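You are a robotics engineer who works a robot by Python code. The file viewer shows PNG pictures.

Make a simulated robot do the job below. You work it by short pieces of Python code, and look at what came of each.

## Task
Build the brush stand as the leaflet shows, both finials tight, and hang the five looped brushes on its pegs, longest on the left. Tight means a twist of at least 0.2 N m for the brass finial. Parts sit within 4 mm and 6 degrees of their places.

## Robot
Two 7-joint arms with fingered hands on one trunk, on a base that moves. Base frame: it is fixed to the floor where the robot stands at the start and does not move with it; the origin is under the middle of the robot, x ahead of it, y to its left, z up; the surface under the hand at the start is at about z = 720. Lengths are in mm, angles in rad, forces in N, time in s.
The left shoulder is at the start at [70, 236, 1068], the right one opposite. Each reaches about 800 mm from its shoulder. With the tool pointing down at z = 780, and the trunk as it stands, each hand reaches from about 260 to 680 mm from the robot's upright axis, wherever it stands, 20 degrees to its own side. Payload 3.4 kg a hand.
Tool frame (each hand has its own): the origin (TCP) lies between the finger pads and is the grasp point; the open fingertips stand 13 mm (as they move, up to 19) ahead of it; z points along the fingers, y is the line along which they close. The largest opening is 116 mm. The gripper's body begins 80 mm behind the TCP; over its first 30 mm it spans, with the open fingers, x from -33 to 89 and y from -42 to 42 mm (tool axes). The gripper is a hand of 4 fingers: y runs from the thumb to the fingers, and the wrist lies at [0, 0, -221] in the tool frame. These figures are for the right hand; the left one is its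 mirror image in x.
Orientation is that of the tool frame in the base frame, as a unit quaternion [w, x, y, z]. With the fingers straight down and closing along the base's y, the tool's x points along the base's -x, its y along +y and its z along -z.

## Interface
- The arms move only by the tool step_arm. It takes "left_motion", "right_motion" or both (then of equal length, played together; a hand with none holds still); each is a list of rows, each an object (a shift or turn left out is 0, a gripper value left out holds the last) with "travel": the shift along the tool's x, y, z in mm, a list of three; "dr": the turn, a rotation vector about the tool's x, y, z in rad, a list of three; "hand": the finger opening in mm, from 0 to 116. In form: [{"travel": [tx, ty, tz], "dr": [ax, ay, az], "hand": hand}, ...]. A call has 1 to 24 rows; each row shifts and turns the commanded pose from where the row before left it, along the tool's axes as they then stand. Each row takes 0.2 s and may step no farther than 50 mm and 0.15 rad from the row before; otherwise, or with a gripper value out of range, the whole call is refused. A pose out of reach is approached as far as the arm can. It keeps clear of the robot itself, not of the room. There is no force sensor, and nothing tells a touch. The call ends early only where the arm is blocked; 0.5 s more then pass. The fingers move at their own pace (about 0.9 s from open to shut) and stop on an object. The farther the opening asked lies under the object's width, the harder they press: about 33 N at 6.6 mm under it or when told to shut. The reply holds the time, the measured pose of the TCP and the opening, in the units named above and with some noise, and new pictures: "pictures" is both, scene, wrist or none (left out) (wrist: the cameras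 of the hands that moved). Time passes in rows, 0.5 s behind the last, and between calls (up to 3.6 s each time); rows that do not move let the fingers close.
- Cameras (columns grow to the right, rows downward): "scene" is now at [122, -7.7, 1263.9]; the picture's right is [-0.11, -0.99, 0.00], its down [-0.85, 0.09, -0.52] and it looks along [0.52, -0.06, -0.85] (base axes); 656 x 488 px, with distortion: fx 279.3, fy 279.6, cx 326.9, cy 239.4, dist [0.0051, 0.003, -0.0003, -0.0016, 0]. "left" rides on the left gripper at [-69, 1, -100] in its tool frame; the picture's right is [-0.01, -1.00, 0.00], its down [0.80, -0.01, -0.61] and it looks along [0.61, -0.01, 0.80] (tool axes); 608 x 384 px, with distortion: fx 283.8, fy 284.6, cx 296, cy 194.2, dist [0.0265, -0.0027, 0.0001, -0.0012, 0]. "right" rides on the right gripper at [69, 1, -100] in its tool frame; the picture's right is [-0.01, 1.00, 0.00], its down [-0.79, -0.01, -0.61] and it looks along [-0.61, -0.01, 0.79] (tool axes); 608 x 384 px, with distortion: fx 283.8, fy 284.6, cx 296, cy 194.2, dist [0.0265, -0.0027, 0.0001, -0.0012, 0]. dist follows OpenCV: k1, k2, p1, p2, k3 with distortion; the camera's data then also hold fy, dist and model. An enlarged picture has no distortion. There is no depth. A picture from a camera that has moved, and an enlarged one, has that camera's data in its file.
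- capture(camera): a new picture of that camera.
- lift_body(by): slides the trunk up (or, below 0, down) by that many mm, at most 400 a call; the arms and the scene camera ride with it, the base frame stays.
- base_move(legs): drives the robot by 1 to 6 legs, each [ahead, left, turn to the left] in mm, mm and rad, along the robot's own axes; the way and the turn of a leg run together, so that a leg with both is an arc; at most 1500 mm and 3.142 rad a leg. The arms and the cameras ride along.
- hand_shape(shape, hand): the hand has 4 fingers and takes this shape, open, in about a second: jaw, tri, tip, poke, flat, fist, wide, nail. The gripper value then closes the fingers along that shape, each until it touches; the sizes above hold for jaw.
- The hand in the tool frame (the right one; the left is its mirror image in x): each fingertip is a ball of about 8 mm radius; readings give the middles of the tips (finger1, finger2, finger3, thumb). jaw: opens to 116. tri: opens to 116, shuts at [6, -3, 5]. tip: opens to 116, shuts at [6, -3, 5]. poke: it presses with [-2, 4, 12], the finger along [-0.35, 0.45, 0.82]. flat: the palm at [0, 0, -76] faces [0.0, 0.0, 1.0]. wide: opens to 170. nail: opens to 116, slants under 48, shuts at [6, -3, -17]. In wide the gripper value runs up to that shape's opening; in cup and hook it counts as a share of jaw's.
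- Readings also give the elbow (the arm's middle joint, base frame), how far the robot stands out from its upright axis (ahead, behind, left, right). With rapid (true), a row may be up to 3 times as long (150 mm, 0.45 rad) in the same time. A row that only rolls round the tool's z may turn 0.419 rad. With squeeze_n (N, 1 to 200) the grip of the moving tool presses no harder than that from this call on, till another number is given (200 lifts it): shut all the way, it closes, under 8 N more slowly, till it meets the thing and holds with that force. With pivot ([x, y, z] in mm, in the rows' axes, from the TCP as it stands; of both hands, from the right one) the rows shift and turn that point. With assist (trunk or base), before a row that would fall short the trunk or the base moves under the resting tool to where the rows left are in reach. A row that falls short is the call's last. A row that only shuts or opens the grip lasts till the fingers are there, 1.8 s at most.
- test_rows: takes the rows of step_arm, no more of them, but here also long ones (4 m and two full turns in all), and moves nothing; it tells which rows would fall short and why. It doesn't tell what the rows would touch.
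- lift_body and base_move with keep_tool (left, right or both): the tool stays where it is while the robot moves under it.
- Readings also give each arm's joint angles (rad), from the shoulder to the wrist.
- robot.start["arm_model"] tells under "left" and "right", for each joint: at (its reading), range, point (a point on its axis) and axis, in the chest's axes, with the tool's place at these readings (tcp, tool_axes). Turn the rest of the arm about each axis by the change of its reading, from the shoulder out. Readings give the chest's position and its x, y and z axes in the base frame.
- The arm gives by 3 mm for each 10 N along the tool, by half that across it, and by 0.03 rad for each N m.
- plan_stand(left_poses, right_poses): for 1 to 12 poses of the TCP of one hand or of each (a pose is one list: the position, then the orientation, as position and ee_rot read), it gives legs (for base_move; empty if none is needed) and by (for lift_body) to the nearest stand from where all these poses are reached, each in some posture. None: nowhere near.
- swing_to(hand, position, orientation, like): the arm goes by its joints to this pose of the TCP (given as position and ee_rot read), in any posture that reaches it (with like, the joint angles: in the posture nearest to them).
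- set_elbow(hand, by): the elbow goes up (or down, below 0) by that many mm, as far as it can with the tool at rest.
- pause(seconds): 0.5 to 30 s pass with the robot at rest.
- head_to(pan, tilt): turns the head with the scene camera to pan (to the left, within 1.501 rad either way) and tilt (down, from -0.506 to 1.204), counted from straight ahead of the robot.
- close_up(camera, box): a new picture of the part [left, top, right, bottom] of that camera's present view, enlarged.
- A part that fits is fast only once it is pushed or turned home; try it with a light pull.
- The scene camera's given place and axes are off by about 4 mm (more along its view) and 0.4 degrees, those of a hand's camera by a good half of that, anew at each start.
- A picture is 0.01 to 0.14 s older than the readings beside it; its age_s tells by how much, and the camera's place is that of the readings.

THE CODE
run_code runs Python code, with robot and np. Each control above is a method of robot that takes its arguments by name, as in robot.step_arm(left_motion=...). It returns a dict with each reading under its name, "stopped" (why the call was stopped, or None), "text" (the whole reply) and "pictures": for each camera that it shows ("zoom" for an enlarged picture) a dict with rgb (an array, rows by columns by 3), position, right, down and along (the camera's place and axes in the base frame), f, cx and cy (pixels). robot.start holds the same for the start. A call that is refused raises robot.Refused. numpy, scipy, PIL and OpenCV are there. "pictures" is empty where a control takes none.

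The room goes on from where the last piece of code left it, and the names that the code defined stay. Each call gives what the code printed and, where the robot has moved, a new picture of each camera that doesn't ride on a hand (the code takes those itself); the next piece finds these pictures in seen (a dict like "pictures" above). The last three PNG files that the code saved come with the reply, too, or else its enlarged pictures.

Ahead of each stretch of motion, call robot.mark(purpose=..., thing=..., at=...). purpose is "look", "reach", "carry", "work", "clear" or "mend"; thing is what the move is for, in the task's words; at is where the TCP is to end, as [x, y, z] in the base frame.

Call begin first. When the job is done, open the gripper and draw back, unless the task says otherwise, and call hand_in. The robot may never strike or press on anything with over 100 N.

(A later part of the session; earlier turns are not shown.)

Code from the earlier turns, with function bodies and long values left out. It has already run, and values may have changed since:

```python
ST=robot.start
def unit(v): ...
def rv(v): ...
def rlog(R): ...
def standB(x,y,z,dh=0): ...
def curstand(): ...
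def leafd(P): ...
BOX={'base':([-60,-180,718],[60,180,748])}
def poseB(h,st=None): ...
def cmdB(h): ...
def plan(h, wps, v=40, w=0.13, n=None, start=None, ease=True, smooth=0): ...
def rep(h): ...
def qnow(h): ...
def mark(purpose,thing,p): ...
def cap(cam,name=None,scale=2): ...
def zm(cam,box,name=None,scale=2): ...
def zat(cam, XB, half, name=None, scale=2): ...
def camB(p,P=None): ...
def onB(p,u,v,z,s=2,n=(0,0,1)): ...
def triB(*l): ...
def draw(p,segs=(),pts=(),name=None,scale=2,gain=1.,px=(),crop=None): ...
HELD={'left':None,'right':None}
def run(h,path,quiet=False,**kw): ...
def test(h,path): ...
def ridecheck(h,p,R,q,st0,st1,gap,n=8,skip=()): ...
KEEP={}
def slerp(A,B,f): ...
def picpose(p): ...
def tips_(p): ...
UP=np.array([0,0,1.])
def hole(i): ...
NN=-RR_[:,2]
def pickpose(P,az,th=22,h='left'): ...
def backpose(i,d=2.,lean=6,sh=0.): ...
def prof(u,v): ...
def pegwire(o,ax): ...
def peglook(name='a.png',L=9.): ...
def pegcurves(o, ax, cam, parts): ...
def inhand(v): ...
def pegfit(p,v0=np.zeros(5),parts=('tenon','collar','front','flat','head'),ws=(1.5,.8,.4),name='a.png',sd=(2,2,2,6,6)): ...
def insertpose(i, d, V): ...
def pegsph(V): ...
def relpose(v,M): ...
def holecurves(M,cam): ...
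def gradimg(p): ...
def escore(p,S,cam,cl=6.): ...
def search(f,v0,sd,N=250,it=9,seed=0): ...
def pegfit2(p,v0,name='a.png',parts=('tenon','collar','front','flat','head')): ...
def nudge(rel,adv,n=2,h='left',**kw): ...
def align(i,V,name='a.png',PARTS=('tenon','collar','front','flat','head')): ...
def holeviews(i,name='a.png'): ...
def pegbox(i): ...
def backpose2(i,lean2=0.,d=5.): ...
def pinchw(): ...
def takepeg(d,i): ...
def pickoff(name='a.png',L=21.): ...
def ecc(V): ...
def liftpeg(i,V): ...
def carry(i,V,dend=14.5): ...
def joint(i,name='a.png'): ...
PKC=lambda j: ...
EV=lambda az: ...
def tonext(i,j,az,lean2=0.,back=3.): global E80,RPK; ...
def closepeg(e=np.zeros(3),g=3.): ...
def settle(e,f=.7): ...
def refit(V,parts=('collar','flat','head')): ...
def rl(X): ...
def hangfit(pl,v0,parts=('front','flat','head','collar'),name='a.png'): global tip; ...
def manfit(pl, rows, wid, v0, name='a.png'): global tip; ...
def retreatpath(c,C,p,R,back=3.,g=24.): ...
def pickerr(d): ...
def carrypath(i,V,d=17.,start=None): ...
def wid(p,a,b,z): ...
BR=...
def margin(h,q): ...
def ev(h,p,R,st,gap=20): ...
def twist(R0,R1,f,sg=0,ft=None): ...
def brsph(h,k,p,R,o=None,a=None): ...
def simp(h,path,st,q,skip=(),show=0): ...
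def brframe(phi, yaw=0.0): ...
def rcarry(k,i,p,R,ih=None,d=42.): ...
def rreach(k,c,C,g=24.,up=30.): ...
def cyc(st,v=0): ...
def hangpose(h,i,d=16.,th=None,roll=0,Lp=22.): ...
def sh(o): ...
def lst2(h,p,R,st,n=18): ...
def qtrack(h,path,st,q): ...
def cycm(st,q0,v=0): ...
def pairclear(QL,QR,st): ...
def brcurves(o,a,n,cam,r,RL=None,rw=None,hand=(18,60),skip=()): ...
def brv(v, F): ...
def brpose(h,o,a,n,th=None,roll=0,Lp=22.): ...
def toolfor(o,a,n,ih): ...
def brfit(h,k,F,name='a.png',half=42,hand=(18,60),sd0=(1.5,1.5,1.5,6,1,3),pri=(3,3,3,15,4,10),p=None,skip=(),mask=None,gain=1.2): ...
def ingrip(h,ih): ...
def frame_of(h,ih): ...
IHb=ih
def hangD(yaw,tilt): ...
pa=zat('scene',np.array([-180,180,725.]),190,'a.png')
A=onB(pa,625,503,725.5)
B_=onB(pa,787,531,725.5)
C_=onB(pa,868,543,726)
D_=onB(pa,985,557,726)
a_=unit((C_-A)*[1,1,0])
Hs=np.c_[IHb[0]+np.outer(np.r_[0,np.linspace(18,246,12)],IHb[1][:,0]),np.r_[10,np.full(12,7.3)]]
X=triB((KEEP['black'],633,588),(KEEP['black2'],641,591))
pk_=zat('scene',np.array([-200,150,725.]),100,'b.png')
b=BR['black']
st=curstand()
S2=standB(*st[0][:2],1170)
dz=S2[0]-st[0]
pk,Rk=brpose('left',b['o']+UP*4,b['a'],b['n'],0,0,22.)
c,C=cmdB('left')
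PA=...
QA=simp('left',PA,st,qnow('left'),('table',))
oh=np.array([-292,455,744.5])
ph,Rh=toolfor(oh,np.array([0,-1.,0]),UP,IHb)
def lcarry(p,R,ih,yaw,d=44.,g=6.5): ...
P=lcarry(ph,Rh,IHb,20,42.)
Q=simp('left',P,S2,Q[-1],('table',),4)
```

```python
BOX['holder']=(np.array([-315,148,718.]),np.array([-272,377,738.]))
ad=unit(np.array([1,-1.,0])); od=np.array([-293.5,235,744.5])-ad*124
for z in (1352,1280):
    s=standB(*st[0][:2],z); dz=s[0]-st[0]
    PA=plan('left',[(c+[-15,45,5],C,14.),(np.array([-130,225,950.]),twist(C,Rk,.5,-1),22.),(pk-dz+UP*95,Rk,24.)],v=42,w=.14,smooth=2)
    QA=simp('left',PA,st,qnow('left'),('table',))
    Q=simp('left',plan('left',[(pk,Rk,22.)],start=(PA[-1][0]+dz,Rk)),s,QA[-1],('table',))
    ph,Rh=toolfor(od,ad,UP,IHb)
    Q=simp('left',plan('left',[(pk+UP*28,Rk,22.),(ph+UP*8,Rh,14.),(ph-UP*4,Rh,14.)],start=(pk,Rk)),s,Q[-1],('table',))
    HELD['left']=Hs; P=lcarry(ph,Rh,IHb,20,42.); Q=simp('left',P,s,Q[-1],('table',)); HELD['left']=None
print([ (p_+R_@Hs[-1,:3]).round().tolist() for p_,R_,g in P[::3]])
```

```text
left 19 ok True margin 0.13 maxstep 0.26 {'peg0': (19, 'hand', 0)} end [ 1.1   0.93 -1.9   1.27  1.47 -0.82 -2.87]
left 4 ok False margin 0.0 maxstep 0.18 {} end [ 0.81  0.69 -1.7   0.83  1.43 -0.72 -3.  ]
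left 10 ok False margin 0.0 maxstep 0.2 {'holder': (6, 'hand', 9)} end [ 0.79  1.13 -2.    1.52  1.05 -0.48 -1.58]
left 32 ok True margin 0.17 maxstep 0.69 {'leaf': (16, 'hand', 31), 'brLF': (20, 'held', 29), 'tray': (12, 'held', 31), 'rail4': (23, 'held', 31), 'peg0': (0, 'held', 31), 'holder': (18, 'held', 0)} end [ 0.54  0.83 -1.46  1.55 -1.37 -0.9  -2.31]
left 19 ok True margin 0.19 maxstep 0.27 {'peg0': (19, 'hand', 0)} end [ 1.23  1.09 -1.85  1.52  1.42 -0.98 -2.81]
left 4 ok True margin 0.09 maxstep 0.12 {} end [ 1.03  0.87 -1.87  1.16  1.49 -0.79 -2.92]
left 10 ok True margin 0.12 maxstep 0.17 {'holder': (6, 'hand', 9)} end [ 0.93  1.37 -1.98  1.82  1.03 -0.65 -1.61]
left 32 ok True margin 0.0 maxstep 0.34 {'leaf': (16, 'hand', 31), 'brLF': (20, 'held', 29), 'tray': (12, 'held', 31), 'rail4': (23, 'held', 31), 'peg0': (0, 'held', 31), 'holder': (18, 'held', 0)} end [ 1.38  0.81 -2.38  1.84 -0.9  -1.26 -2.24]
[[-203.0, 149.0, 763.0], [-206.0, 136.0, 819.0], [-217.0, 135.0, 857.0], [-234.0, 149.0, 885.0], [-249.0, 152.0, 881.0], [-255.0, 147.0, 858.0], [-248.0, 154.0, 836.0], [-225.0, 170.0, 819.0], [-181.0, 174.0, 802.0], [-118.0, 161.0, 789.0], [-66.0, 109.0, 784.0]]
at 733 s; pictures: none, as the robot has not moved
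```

```python
pk,Rk=brpose('left',b['o']+UP*4,b['a'],b['n'],0,0,98.); IHm=(Rk.T@(b['o']-pk),Rk.T@np.c_[b['a'],b['n'],np.cross(b['a'],b['n'])])
def lcarry(p,R,ih,yaw,d=44.,g=6.5):
    D=rv([0,0,-np.radians(yaw)]); ph,Rh=toolfor(hole(0)-NN*d,D@-UP,D@-NN,ih)
    return plan('left',[(p+[6,2,35],R,g),(np.array([-235,305,865.]),twist(R,Rh,.3,1,.22),g),(np.array([-135,270,970.]),twist(R,Rh,.75,1,.65),g),(ph-NN*32+[0,70,8],Rh,g),(ph-NN*9+[0,10,0],Rh,g),(ph,Rh,g)],v=36,w=.12,smooth=2,start=(p,R))
for z in (1352,1290,1170):
    s=standB(*st[0][:2],z); dz=s[0]-st[0]; print(z)
    PA=plan('left',[(c+[-15,45,5],C,14.),(np.array([-135,200,min(960,950-dz[2]*.2)]),twist(C,Rk,.5,-1),22.),(pk+UP*max(95,40-dz[2]),Rk,24.)],v=42,w=.14,smooth=2)
    QA=simp('left',PA,st,qnow('left'),('table',))
    Q=simp('left',plan('left',[(pk,Rk,22.)],start=(PA[-1][0]+dz,Rk)),s,QA[-1],('table',))
    pm,Rh=toolfor(od,ad,UP,IHm); ph,Rh=toolfor(od,ad,UP,IHb)
    Q=simp('left',plan('left',[(pk+UP*28,Rk,22.),(pm+UP*8,Rh,14.),(ph,Rh,14.),(ph-UP*4,Rh,14.)],start=(pk,Rk)),s,Q[-1],('table',))
    HELD['left']=Hs; P=lcarry(ph,Rh,IHb,20,42.); Q=simp('left',P,s,Q[-1],('table',),5); HELD['left']=None
print([ (p_+R_@Hs[-1,:3]).round().tolist() for p_,R_,g in P[::3]])
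```

```text
1352
left 19 ok True margin 0.4 maxstep 0.23 {'peg0': (19, 'hand', 0)} end [ 1.02  0.87 -1.79  1.42  1.25 -0.91 -2.6 ]
left 4 ok True margin 0.2 maxstep 0.17 {} end [ 0.84  0.6  -1.78  0.94  1.36 -0.73 -2.8 ]
left 12 ok True margin 0.26 maxstep 0.15 {'holder': (3, 'hand', 10)} end [ 0.66  1.15 -1.82  1.52  1.04 -0.53 -1.64]
left 30 ok True margin 0.62 maxstep 0.25 {'leaf': (16, 'hand', 29), 'brLF': (19, 'held', 27), 'tray': (12, 'held', 29), 'rail4': (23, 'held', 29), 'peg0': (0, 'held', 29), 'holder': (18, 'held', 0)} end [ 0.58  0.83 -1.5   1.55 -1.35 -0.92 -2.3 ]
[[ 0.7   1.22 -1.81  1.6   1.05 -0.58 -1.65]
 [ 0.78  1.41 -1.77  1.79  0.74 -0.4  -1.82]
 [ 0.65  1.46 -1.6   1.87 -0.11 -0.34 -1.51]
 [ 0.55  1.45 -1.52  1.87 -0.96 -0.47 -1.22]
 [ 0.54  1.33 -1.51  1.8  -1.29 -0.67 -1.46]
 [ 0.54  1.1  -1.52  1.7  -1.38 -0.92 -2.04]]
1290
left 19 ok True margin 0.4 maxstep 0.23 {'peg0': (19, 'hand', 0)} end [ 1.02  0.89 -1.77  1.45  1.25 -0.93 -2.6 ]
left 1 ok True margin 0.36 maxstep 0.17 {} end [ 0.95  0.79 -1.78  1.29  1.26 -0.85 -2.65]
left 12 ok True margin 0.38 maxstep 0.14 {'holder': (3, 'hand', 10)} end [ 0.76  1.35 -1.82  1.78  1.02 -0.65 -1.63]
left 30 ok True margin 0.43 maxstep 0.21 {'leaf': (16, 'hand', 29), 'brLF': (19, 'held', 27), 'tray': (12, 'held', 29), 'rail4': (23, 'held', 29), 'peg0': (0, 'held', 29), 'holder': (18, 'held', 0)} end [ 0.96  0.95 -1.87  1.8  -1.08 -1.04 -2.38]
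[[ 0.8   1.4  -1.8   1.85  1.06 -0.71 -1.66]
 [ 0.88  1.58 -1.74  1.99  0.9  -0.52 -1.98]
 [ 0.93  1.63 -1.75  2.06  0.26 -0.37 -1.86]
 [ 1.    1.62 -1.85  2.06 -0.71 -0.41 -1.44]
 [ 1.    1.5  -1.88  2.01 -1.14 -0.63 -1.56]
 [ 0.96  1.25 -1.91  1.94 -1.2  -0.96 -2.12]]
1170
left 19 ok True margin 0.37 maxstep 0.25 {'peg0': (19, 'hand', 0)} end [ 1.22  1.11 -1.69  1.79  1.31 -1.19 -2.55]
left 1 ok True margin 0.44 maxstep 0.1 {} end [ 1.15  1.04 -1.72  1.7   1.27 -1.1  -2.56]
left 12 ok True margin 0.34 maxstep 0.13 {'holder': (3, 'hand', 10)} end [ 1.02  1.69 -1.8   2.16  1.15 -0.91 -1.75]
left 30 ok True margin 0.0 maxstep 0.17 {'leaf': (16, 'hand', 29), 'brLF': (19, 'held', 27), 'tray': (12, 'held', 29), 'rail4': (23, 'held', 29), 'peg0': (0, 'held', 29), 'holder': (18, 'held', 0)} end [ 1.75  1.   -2.45  2.16 -0.73 -1.14 -2.41]
[[ 1.05  1.73 -1.76  2.2   1.21 -0.98 -1.79]
 [ 1.14  1.87 -1.65  2.26  1.24 -0.81 -2.25]
 [ 1.18  1.91 -1.63  2.31  1.   -0.57 -2.52]
 [ 1.29  1.91 -1.75  2.33  0.43 -0.33 -2.52]
 [ 1.81  1.86 -2.27  2.3  -0.3  -0.31 -2.44]
 [ 1.91  1.49 -2.57  2.28 -0.91 -0.79 -2.33]]
[[-201.0, 150.0, 763.0], [-193.0, 126.0, 834.0], [-196.0, 108.0, 888.0], [-212.0, 93.0, 898.0], [-226.0, 88.0, 886.0], [-227.0, 99.0, 868.0], [-214.0, 118.0, 848.0], [-176.0, 127.0, 810.0], [-128.0, 142.0, 790.0], [-76.0, 133.0, 787.0]]
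at 733 s; pictures: none, as the robot has not moved
```

```python
PA=plan('left',[(c+[-15,45,5],C,14.),(np.array([-135,200,930.]),twist(C,Rk,.55,-1),22.),(pk+[4,4,85],Rk,24.),(pk+UP*22,Rk,24.)],v=42,w=.14,smooth=2)
QA=simp('left',PA,st,qnow('left'),('table',)); assert test('left',PA)
mark('mend','black brush',pk); run('left',PA)
pa=zat('scene',b['o']+a_*60,110,'a.png'); pc_=cap('left','b.png')
```

```text
left 20 ok True margin 0.28 maxstep 0.23 {'peg0': (19, 'hand', 0)} end [ 0.89  0.68 -1.81  1.08  1.33 -0.75 -2.73]
every row is in reach
left t 737.4 at [-181.22  192.58  760.8 ] err [ 1.04 -4.78  4.5 ] rot err mrad [-3.99  2.01 -0.8 ] gap 22.2 q [0.9, 0.7, -1.8, 1.13, 1.3, -0.77, -2.69] elb [-370.  293. 1206.] chest z 1352.6
at 737 s; pictures: scene, a.png, b.png
```

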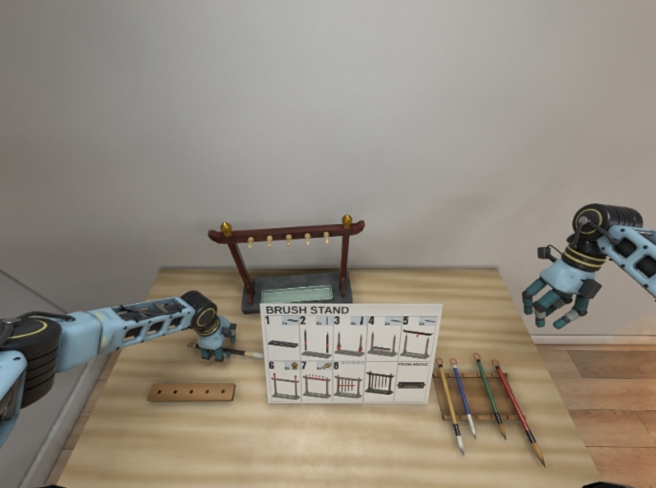

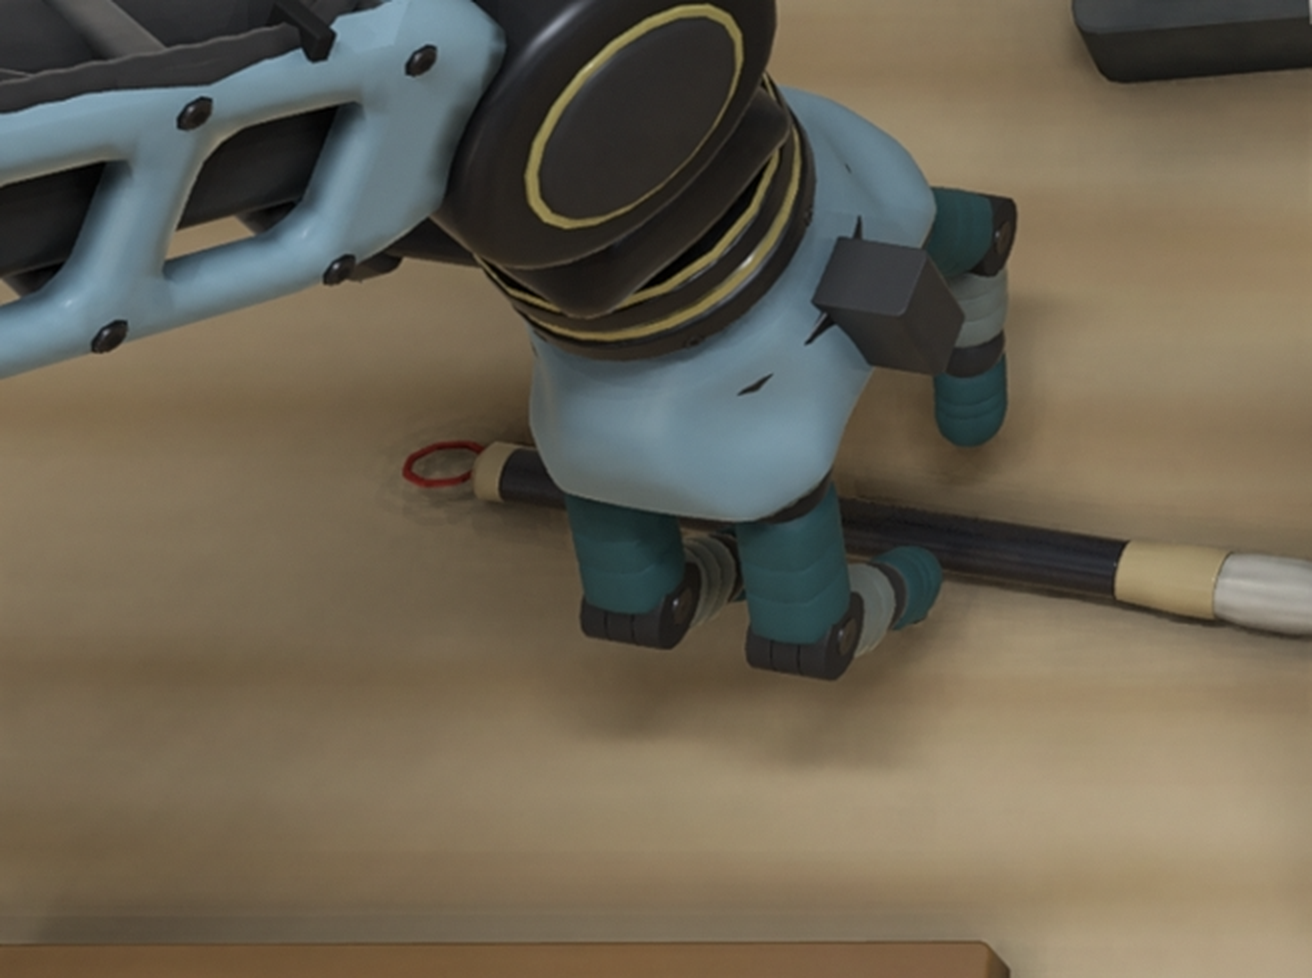

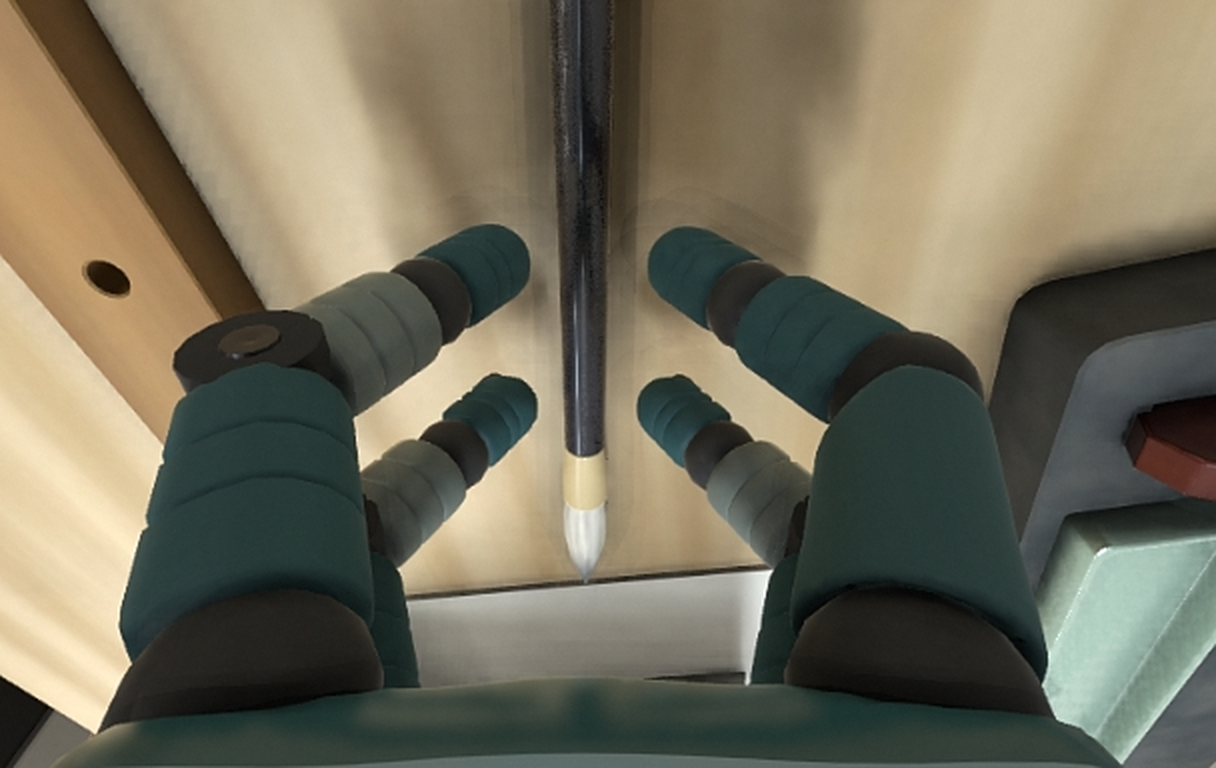

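```python
o_=onB(pa,443,463,725.4); print(o_)
ps=zat('scene',o_,40)
G,_,_=None,None,None
cam=camB(ps); F=(o_,a_,UP)
def f(v): return escore(ps,brcurves(*brv(v,F),cam[0],6.3,hand=None,skip=(0,7)),cam,14.)
for r0 in (-35,35):
    v,s=search(f,[0,0,0,r0,0,0],[1,1,.3,8,.5,.3],N=200,it=8); print(v.round(1),s)
    draw(ps,brcurves(*brv(v,F),cam[0],6.3),name='a.png' if r0<0 else 'b.png',scale=1.2)
def shaft(h,k,F,rng,name='c.png',box=(226,0,366,88)):
    p=zm(h,list(box)); cam=camB(p); r=BR[k]['r']; cv=lambda v:brcurves(*brv(v,F),cam[0],r,hand=rng,skip=range(8))
    s_=np.cross(F[1],F[2]); v,s=search(lambda x:escore(p,cv(np.r_[s_*x[0]+F[2]*x[1],0,x[2],0]),cam,10.),[0,0,0],[1.5,2,.5],N=200,it=8); V_=np.r_[s_*v[0]+F[2]*v[1],0,v[2],0]; draw(p,cv(V_),name=name,scale=1.4,gain=1.2)
    G=brv(V_,F); t,T=picpose(p); print(v.round(1),round(s,1)); return G,(T.T@(G[0]-t),T.T@np.c_[G[1],G[2],np.cross(G[1],G[2])])
G,ih=shaft('left','black',(o_,a_,UP),(62,125),box=(186,0,406,139)); ingrip('left',ih); print(picpose(pc_)[0],poseB('left')[0],cmdB('left')[0])
```

```text
[-165.49  305.78  725.4 ]
[ -0.1  -0.8  -0.1 -40.1   0.7  -0.4] 13.279351526148483
[-2.2 -0.5 -0.1 69.1 -0.2 -0.2] 8.943956649226918
[ 0.5 -3.5  0.5] 8.9
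  pinch at 95.5 from the loop, axis 34.1 beyond the tips, side 1.9; pitch 0.4 roll 0.1 yaw -0.5
[-182.34  194.24  761.89] [-181.22  192.58  760.8 ] [-182.26  197.36  756.3 ]
at 737 s; pictures: a.png, b.png, c.png
```

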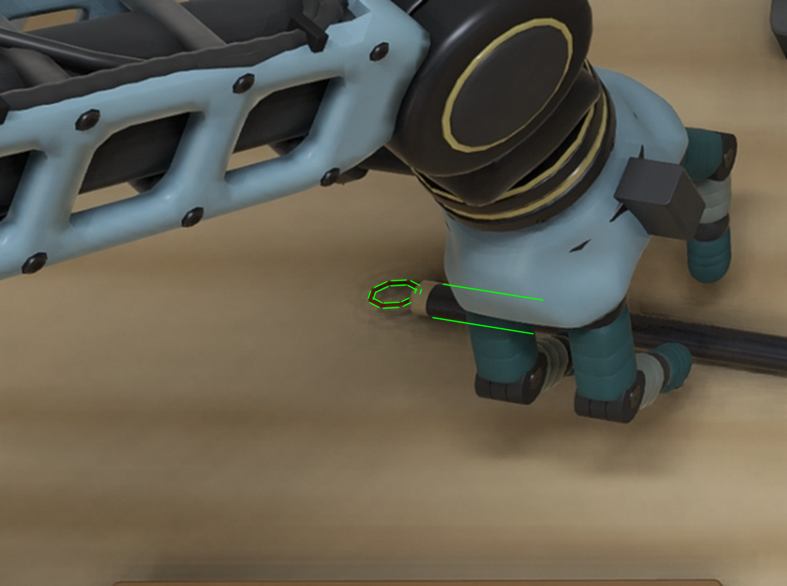

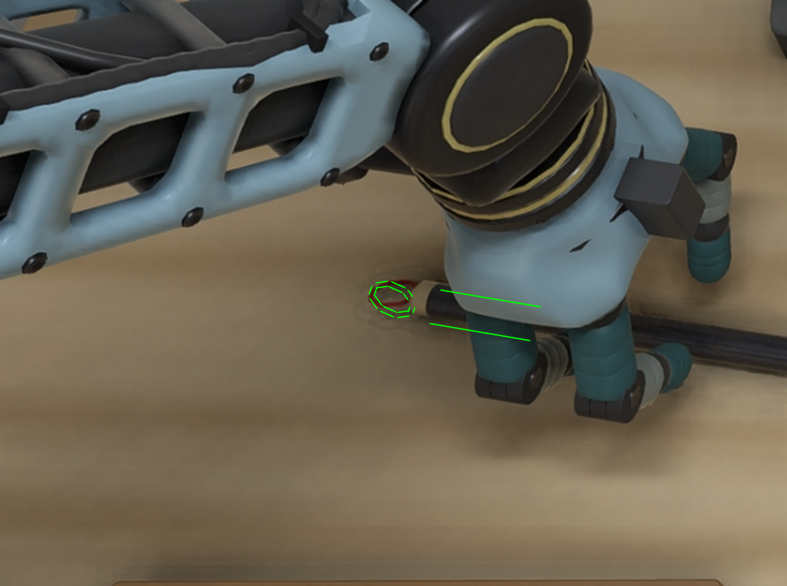

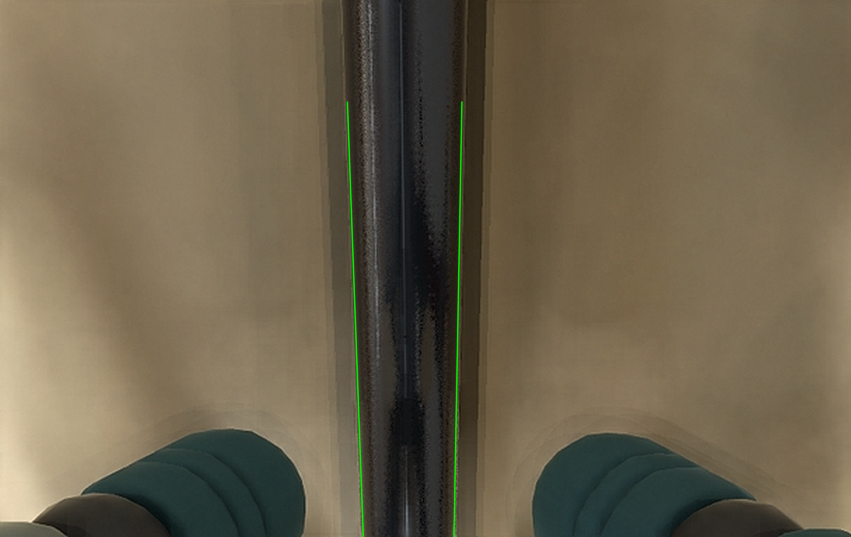

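```python
b['o']=o_+[-.1,-.8,0]; b['n']=rv(a_*np.radians(-40))@UP
c,C=cmdB('left'); d=C[:,1]*1.3
run('left',[[c+d-UP*11,C,22.],[c+d-UP*19,C,22.]])
G,ih=shaft('left','black',(b['o'],a_,UP),(70,125),box=(186,0,406,139)); ingrip('left',ih); p=cap('left','b.png'); print(picpose(p)[0],poseB('left')[0],cmdB('left')[0],ST['left_fingertips'])
```

```text
left t 738.5 at [-183.81  195.22  741.5 ] err [-0.27 -2.35  4.2 ] rot err mrad [-1.6 -1.2 -0.8] gap 21.0 q [0.85, 0.64, -1.78, 1.02, 1.33, -0.73, -2.75] elb [-369.  278. 1193.] chest z 1352.5
[-0.8 -2.  -0.4] 5.4
  pinch at 92.0 from the loop, axis 11.3 beyond the tips, side 0.5; pitch 0.2 roll -0.2 yaw 0.3
[-183.57  197.1   740.65] [-183.81  195.22  741.5 ] [-183.54  197.57  737.3 ] [[-18.7, 20.5, 3.9], [18.7, 18.9, 5.8], [19.1, -19.0, 5.1], [-19.2, -18.3, 5.2]]
at 738 s; pictures: scene, c.png, b.png
```

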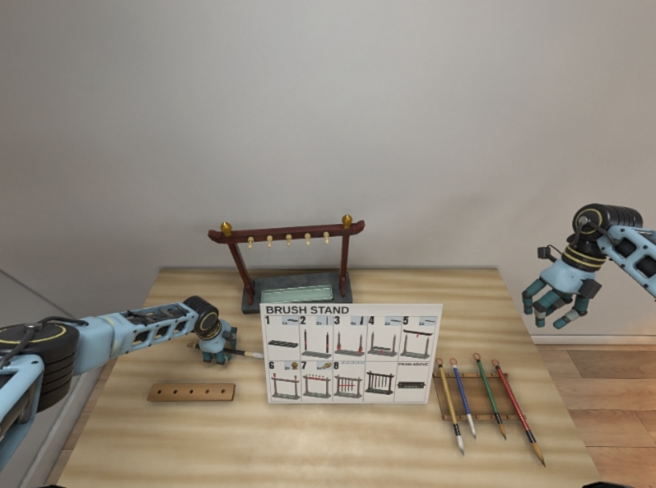

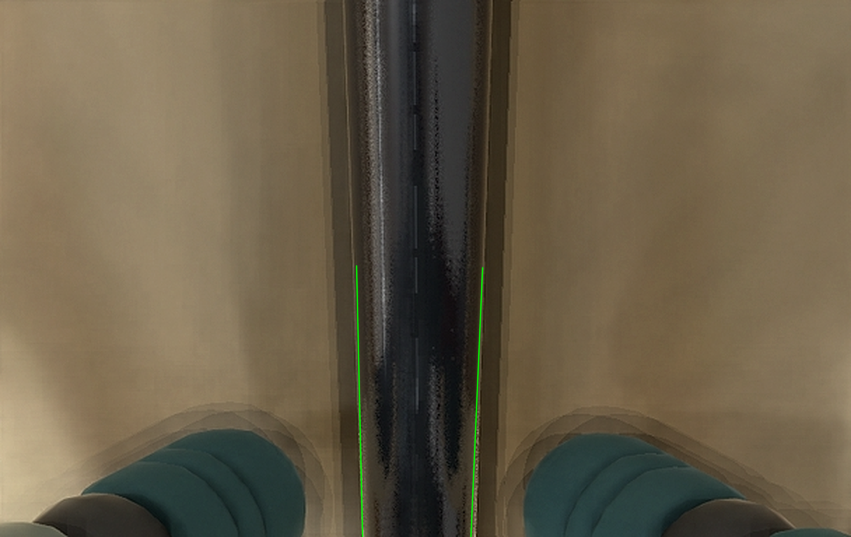

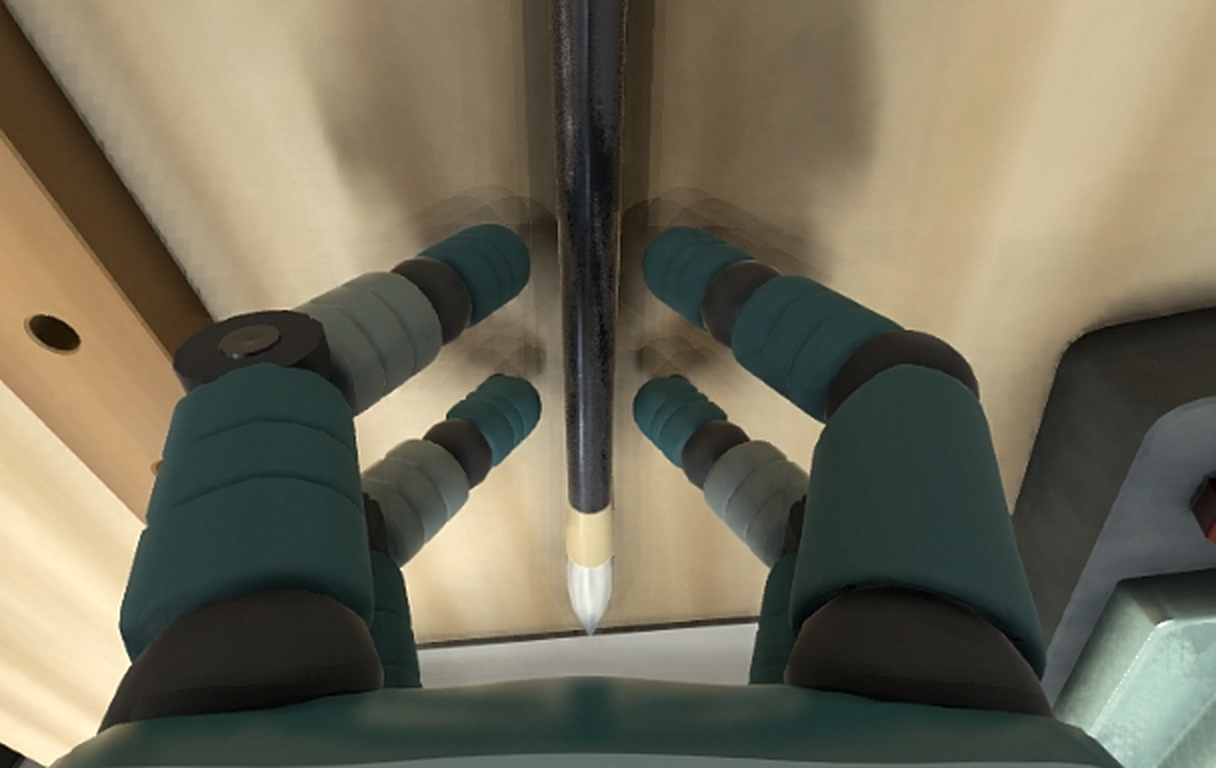

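```python
c,C=cmdB('left'); run('left',[[c-UP*4.5,C,22.],[c-UP*7.2,C,22.]],quiet=True); rep('left'); print(ST['left_fingertips'])
c,C=cmdB('left'); run('left',[[c-UP*.4,C,6.]]*4,squeeze_n=12); print(ST['left_fingertips']); p=cap('left','b.png'); print(picpose(p)[0])
```

```text
left t 739.2 at [-183.19  195.34  733.7 ] err [ 0.35 -2.22  3.6 ] rot err mrad [0.41 2.8  2.03] gap 21.0 q [0.83, 0.61, -1.78, 0.96, 1.35, -0.72, -2.79] elb [-366.  271. 1187.] chest z 1352.7
[[-18.7, 20.5, 3.9], [18.7, 18.9, 5.8], [19.1, -19.0, 5.1], [-19.2, -18.3, 5.2]]
left t 740.5 at [-182.61  195.98  734.1 ] err [ 0.93 -1.59  4.4 ] rot err mrad [ 0.41  2.8  -0.8 ] gap 10.1 q [0.83, 0.61, -1.77, 0.96, 1.35, -0.72, -2.79] elb [-370.  271. 1191.] chest z 1352.5
[[-19.8, 13.0, 3.8], [19.0, 11.9, 5.1], [18.3, -11.0, 4.0], [-19.1, -10.2, 4.0]]
[-183.74  196.85  734.73]
at 741 s; pictures: scene, b.png
```

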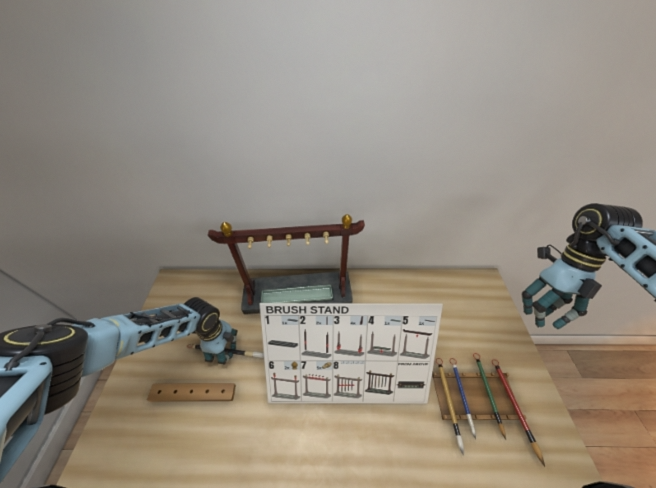

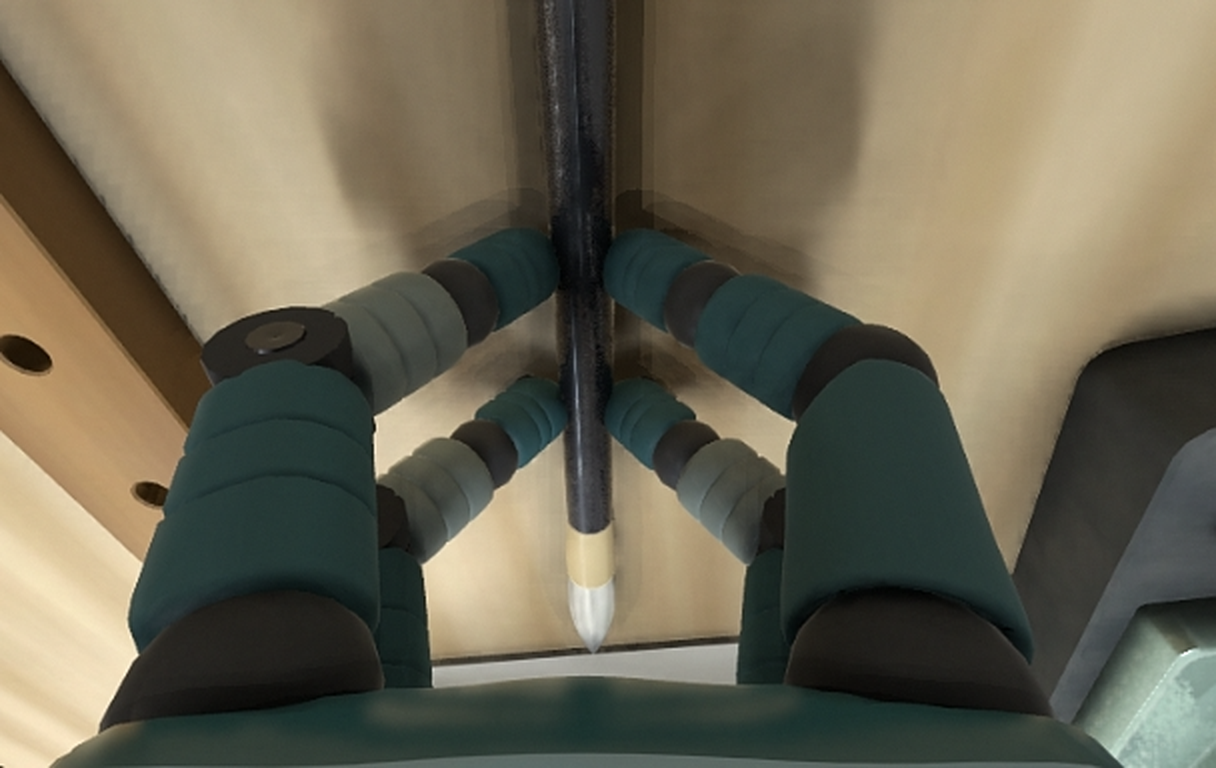

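```python
p_,T_=poseB('left'); c,C=cmdB('left'); Tm=(p_+T_@[0,0,9]); o_=b['o'].copy(); sL=(Tm-o_)@a_; print(sL)
ad=unit(np.array([1,-1.,0])); od=np.array([-293.5,235,744.5])-ad*125
D=rv([0,0,np.arctan2(ad[1],ad[0])-np.arctan2(a_[1],a_[0])]); Rh=D@C; pm=np.r_[(od+ad*sL)[:2],758.]
P=[[c+UP*5,C,6.],[c+[0,2,14],C,6.]]+plan('left',[(c+[-8,8,29],slerp(C,Rh,.06),6.),(np.r_[(c[:2]+pm[:2])/2,765],slerp(C,Rh,.5),6.),(pm+UP*5,Rh,6.),(pm,Rh,6.)],v=22,w=.11,smooth=1,start=(c+[0,2,14],C),ease=False)
HELD['left']=np.c_[(o_+np.outer(np.r_[0,np.linspace(18,238,12)],a_)-p_)@T_,np.r_[10,np.full(12,7.3)]]
Q=simp('left',P,curstand(),qnow('left'),('table',)); mark('mend','black brush',pm); run('left',P)
p=cap('left','b.png'); print(picpose(p)[0],ST['left_fingertips']); pa=zat('scene',od+ad*90,130,'a.png')
```

```text
110.32643383622775
left 12 ok True margin 0.21 maxstep 0.14 {'leaf': (9, 'held', 0), 'holder': (4, 'held', 11)} end [ 0.71  1.05 -1.76  1.53  0.98 -0.67 -1.53]
left t 743.4 at [-304.48  245.54  757.  ] err [-0.61  0.17 -1.  ] rot err mrad [ 0.92 -2.68  0.55] gap 10.2 q [0.7, 1.05, -1.75, 1.53, 0.96, -0.67, -1.52] elb [-442.  361. 1230.] chest z 1355.1
[-305.42  246.58  758.57] [[-19.8, 13.0, 3.8], [19.0, 11.9, 5.1], [18.3, -11.0, 4.0], [-19.1, -10.2, 4.0]]
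at 743 s; pictures: scene, b.png, a.png
```

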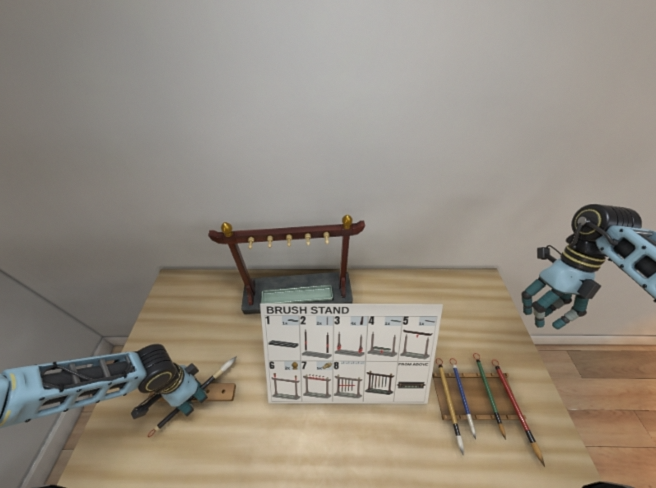

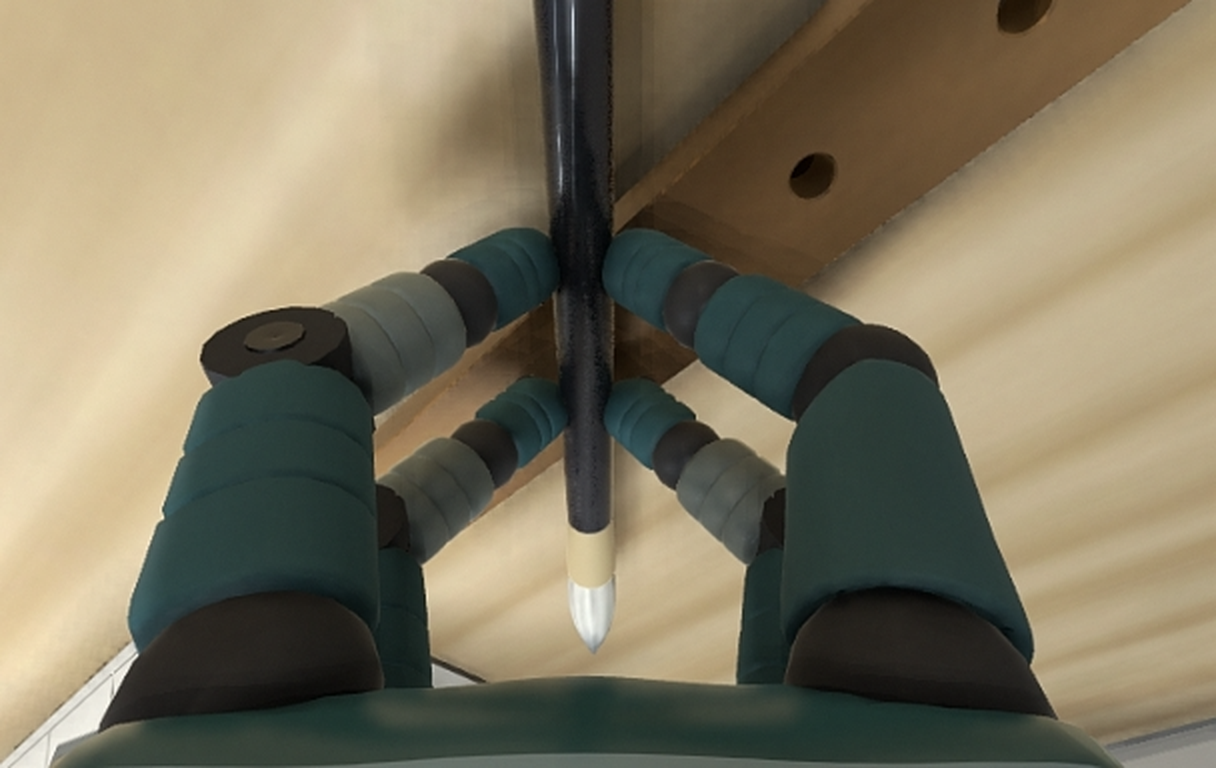

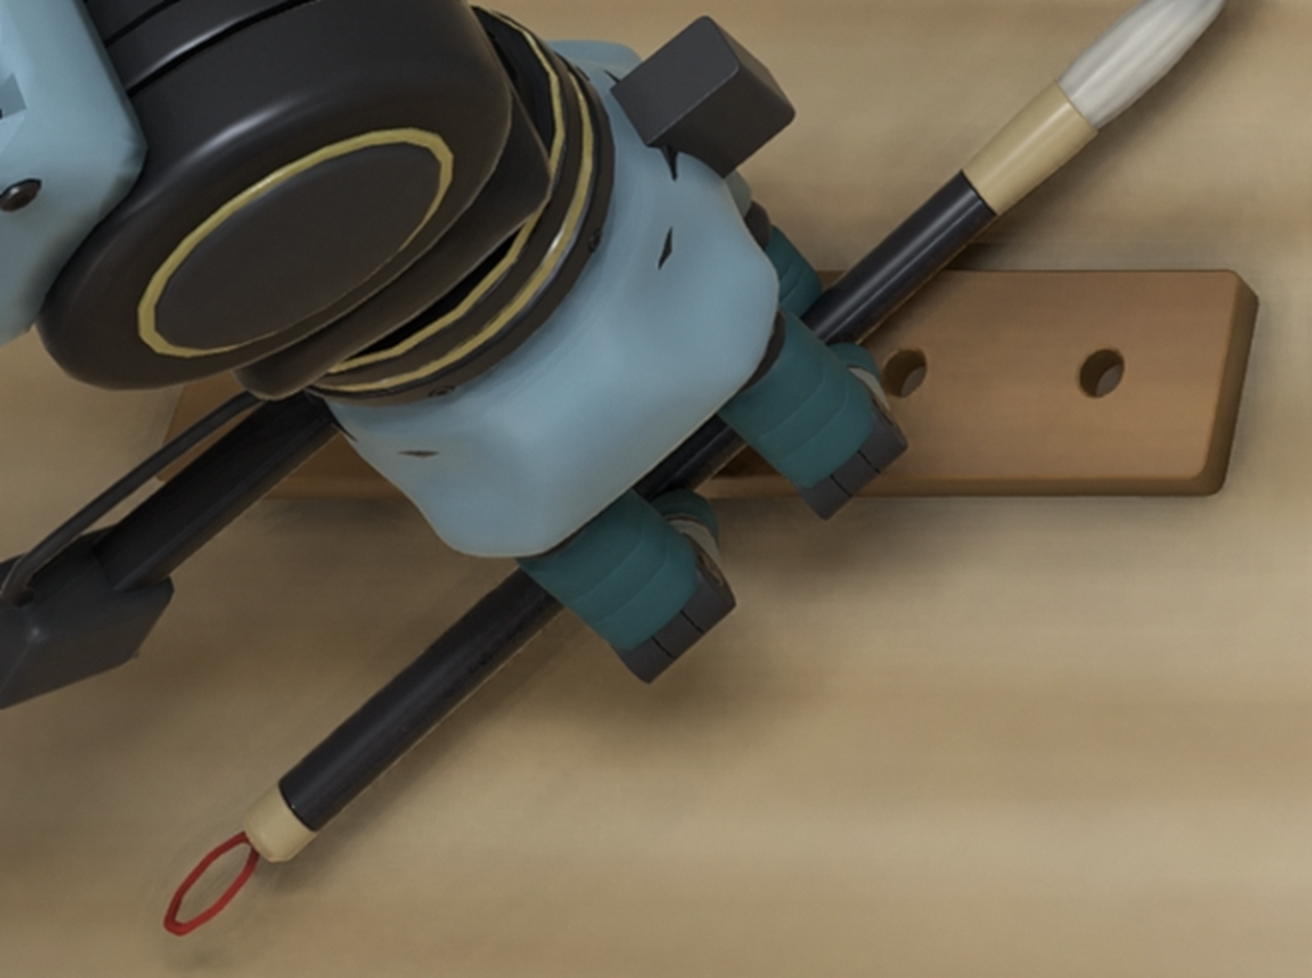

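```python
c,C=cmdB('left'); run('left',[[c-UP*2.5,C,6.],[c-UP*4.3,C,6.],[c-UP*4.3,C,6.],[c-UP*4.3,C,18.],[c-UP*4.3,C,18.]])
HELD['left']=None
p=cap('left','b.png'); print(picpose(p)[0],ST['left_fingertips']); pa=zat('scene',od+ad*90,130,'a.png')
```

```text
left t 745.1 at [-304.31  245.32  754.1 ] err [-0.43 -0.06  0.4 ] rot err mrad [ 0.92 -2.68  0.55] gap 19.2 q [0.69, 1.03, -1.75, 1.51, 0.96, -0.66, -1.52] elb [-439.  359. 1224.] chest z 1355.1
[-305.13  245.1   753.54] [[-19.4, 16.8, 5.0], [19.0, 15.6, 3.5], [18.5, -15.4, 4.2], [-18.9, -17.2, 3.9]]
at 745 s; pictures: scene, b.png, a.png
```

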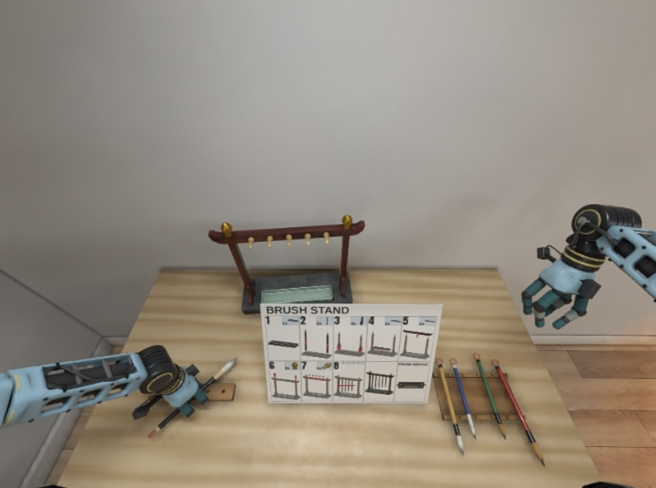

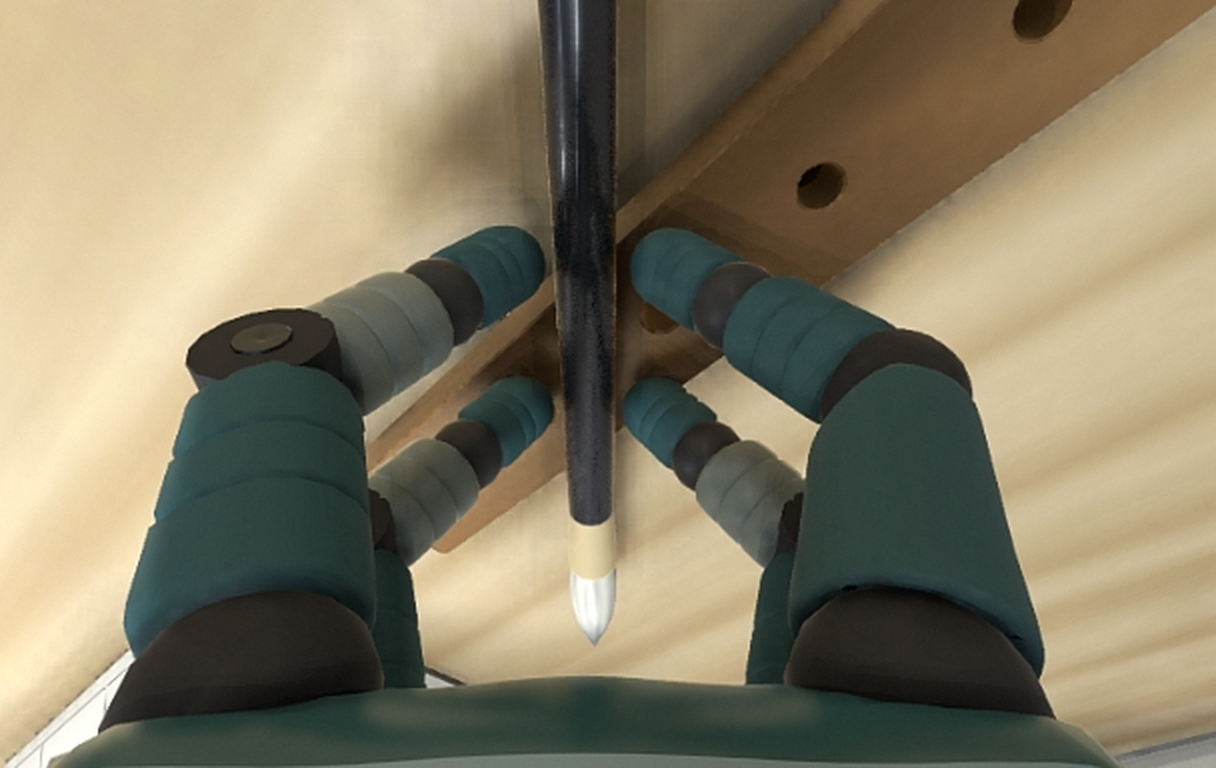

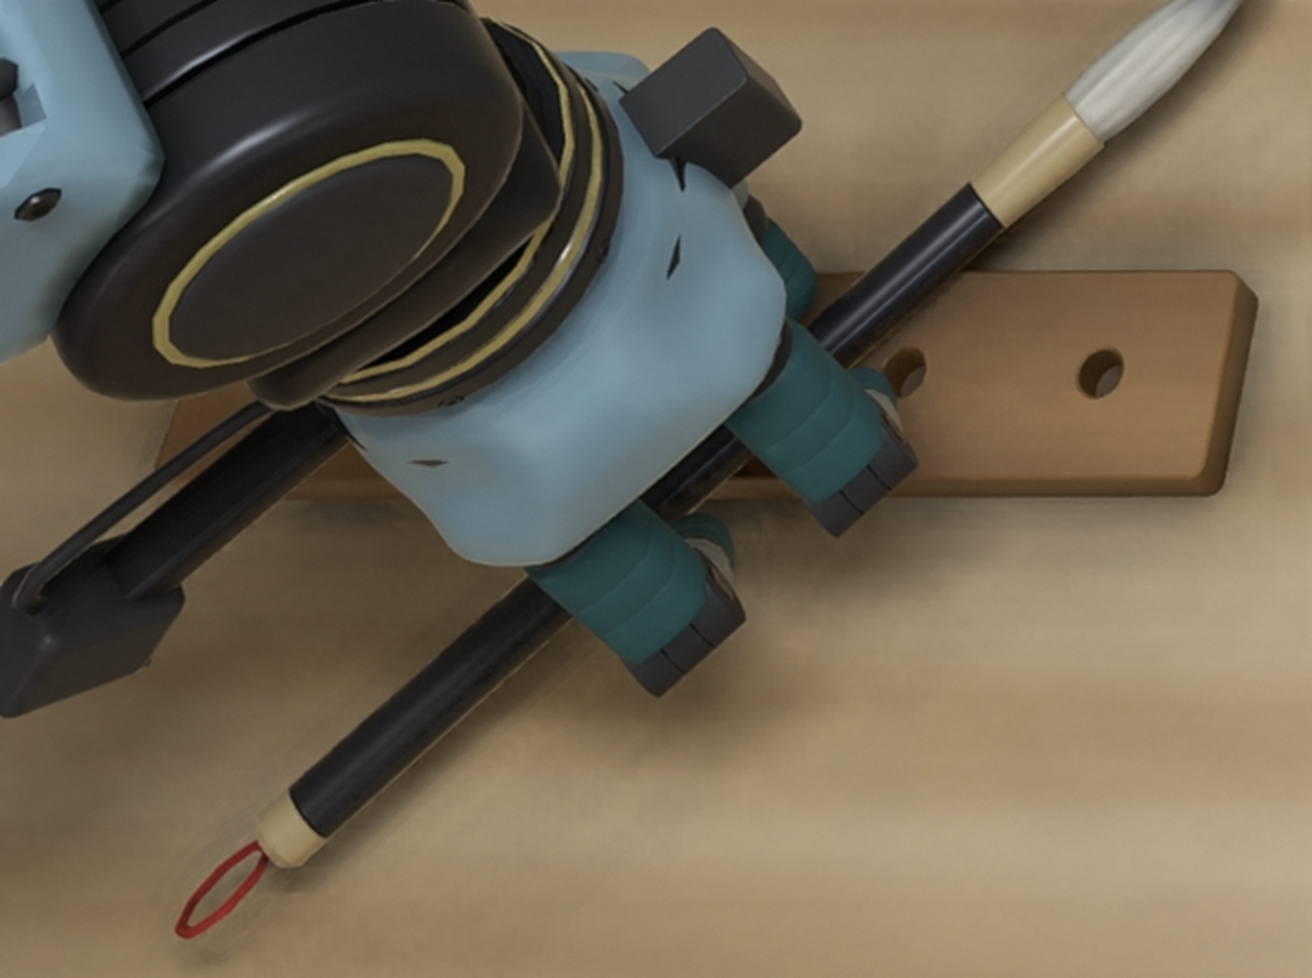

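```python
o_=onB(pa,221,889,744.3); f_=onB(pa,1087,117,744.3); a2=unit(f_-o_); print(o_,a2,np.linalg.norm(f_-o_))
b['o'],b['a']=o_,a2; b['n']=rv(a2*np.radians(-43))@UP
c,C=cmdB('left'); p_,T_=poseB('left'); pk,Rk=brpose('left',o_,a2,UP,0,0,22.); print(pk,p_,np.degrees(rlog(C.T@Rk)))
pk=pk+np.r_[(c-p_)[:2],0]*.5
P=[[c+UP*2,C,21.]]+plan('left',[(np.r_[pk[:2],c[2]+2.5],Rk,21.)],v=26,start=(c+UP*2,C))+[[np.r_[pk[:2],c[2]-1],Rk,21.]]
for r_ in P: r_[2]=21.
mark('mend','black brush',pk); run('left',P)
G,ih,p=brfit('left','black',(o_,a2,b['n']),hand=(20,50),pri=(3,3,3,25,3,1.5),sd0=(1.5,1.5,1.5,10,1,1)); ingrip('left',ih); print(ih[0],picpose(p)[0]); cap('left','b.png');
```

```text
[-385.24  321.8   744.3 ] [ 0.72 -0.69  0.  ] 194.21510322374587
[-355.63  293.44  749.3 ] [-304.31  245.32  754.1 ] [ 0.    0.   -1.23]
left t 746.7 at [-354.88  293.7   752.7 ] err [0.53 0.23 0.  ] rot err mrad [ 0.95 -2.67 -2.02] gap 22.9 q [0.62, 1.18, -1.78, 1.56, 0.93, -0.54, -1.54] elb [-472.  378. 1246.] chest z 1355.1
  score 9.4 n 70 res 0.18 v [ 0.9  0.2  0.5 -3.  -0.3  0.3] sd [0.1 0.1 0.7 0.6 0.6 0.6]
  pinch at 23.8 from the loop, axis 3.8 beyond the tips, side 2.2; pitch -0.2 roll -46.2 yaw -0.2
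[-41.2   1.5   9.7] [-353.67  294.54  754.65]
at 747 s; pictures: scene, a.png, b.png
```

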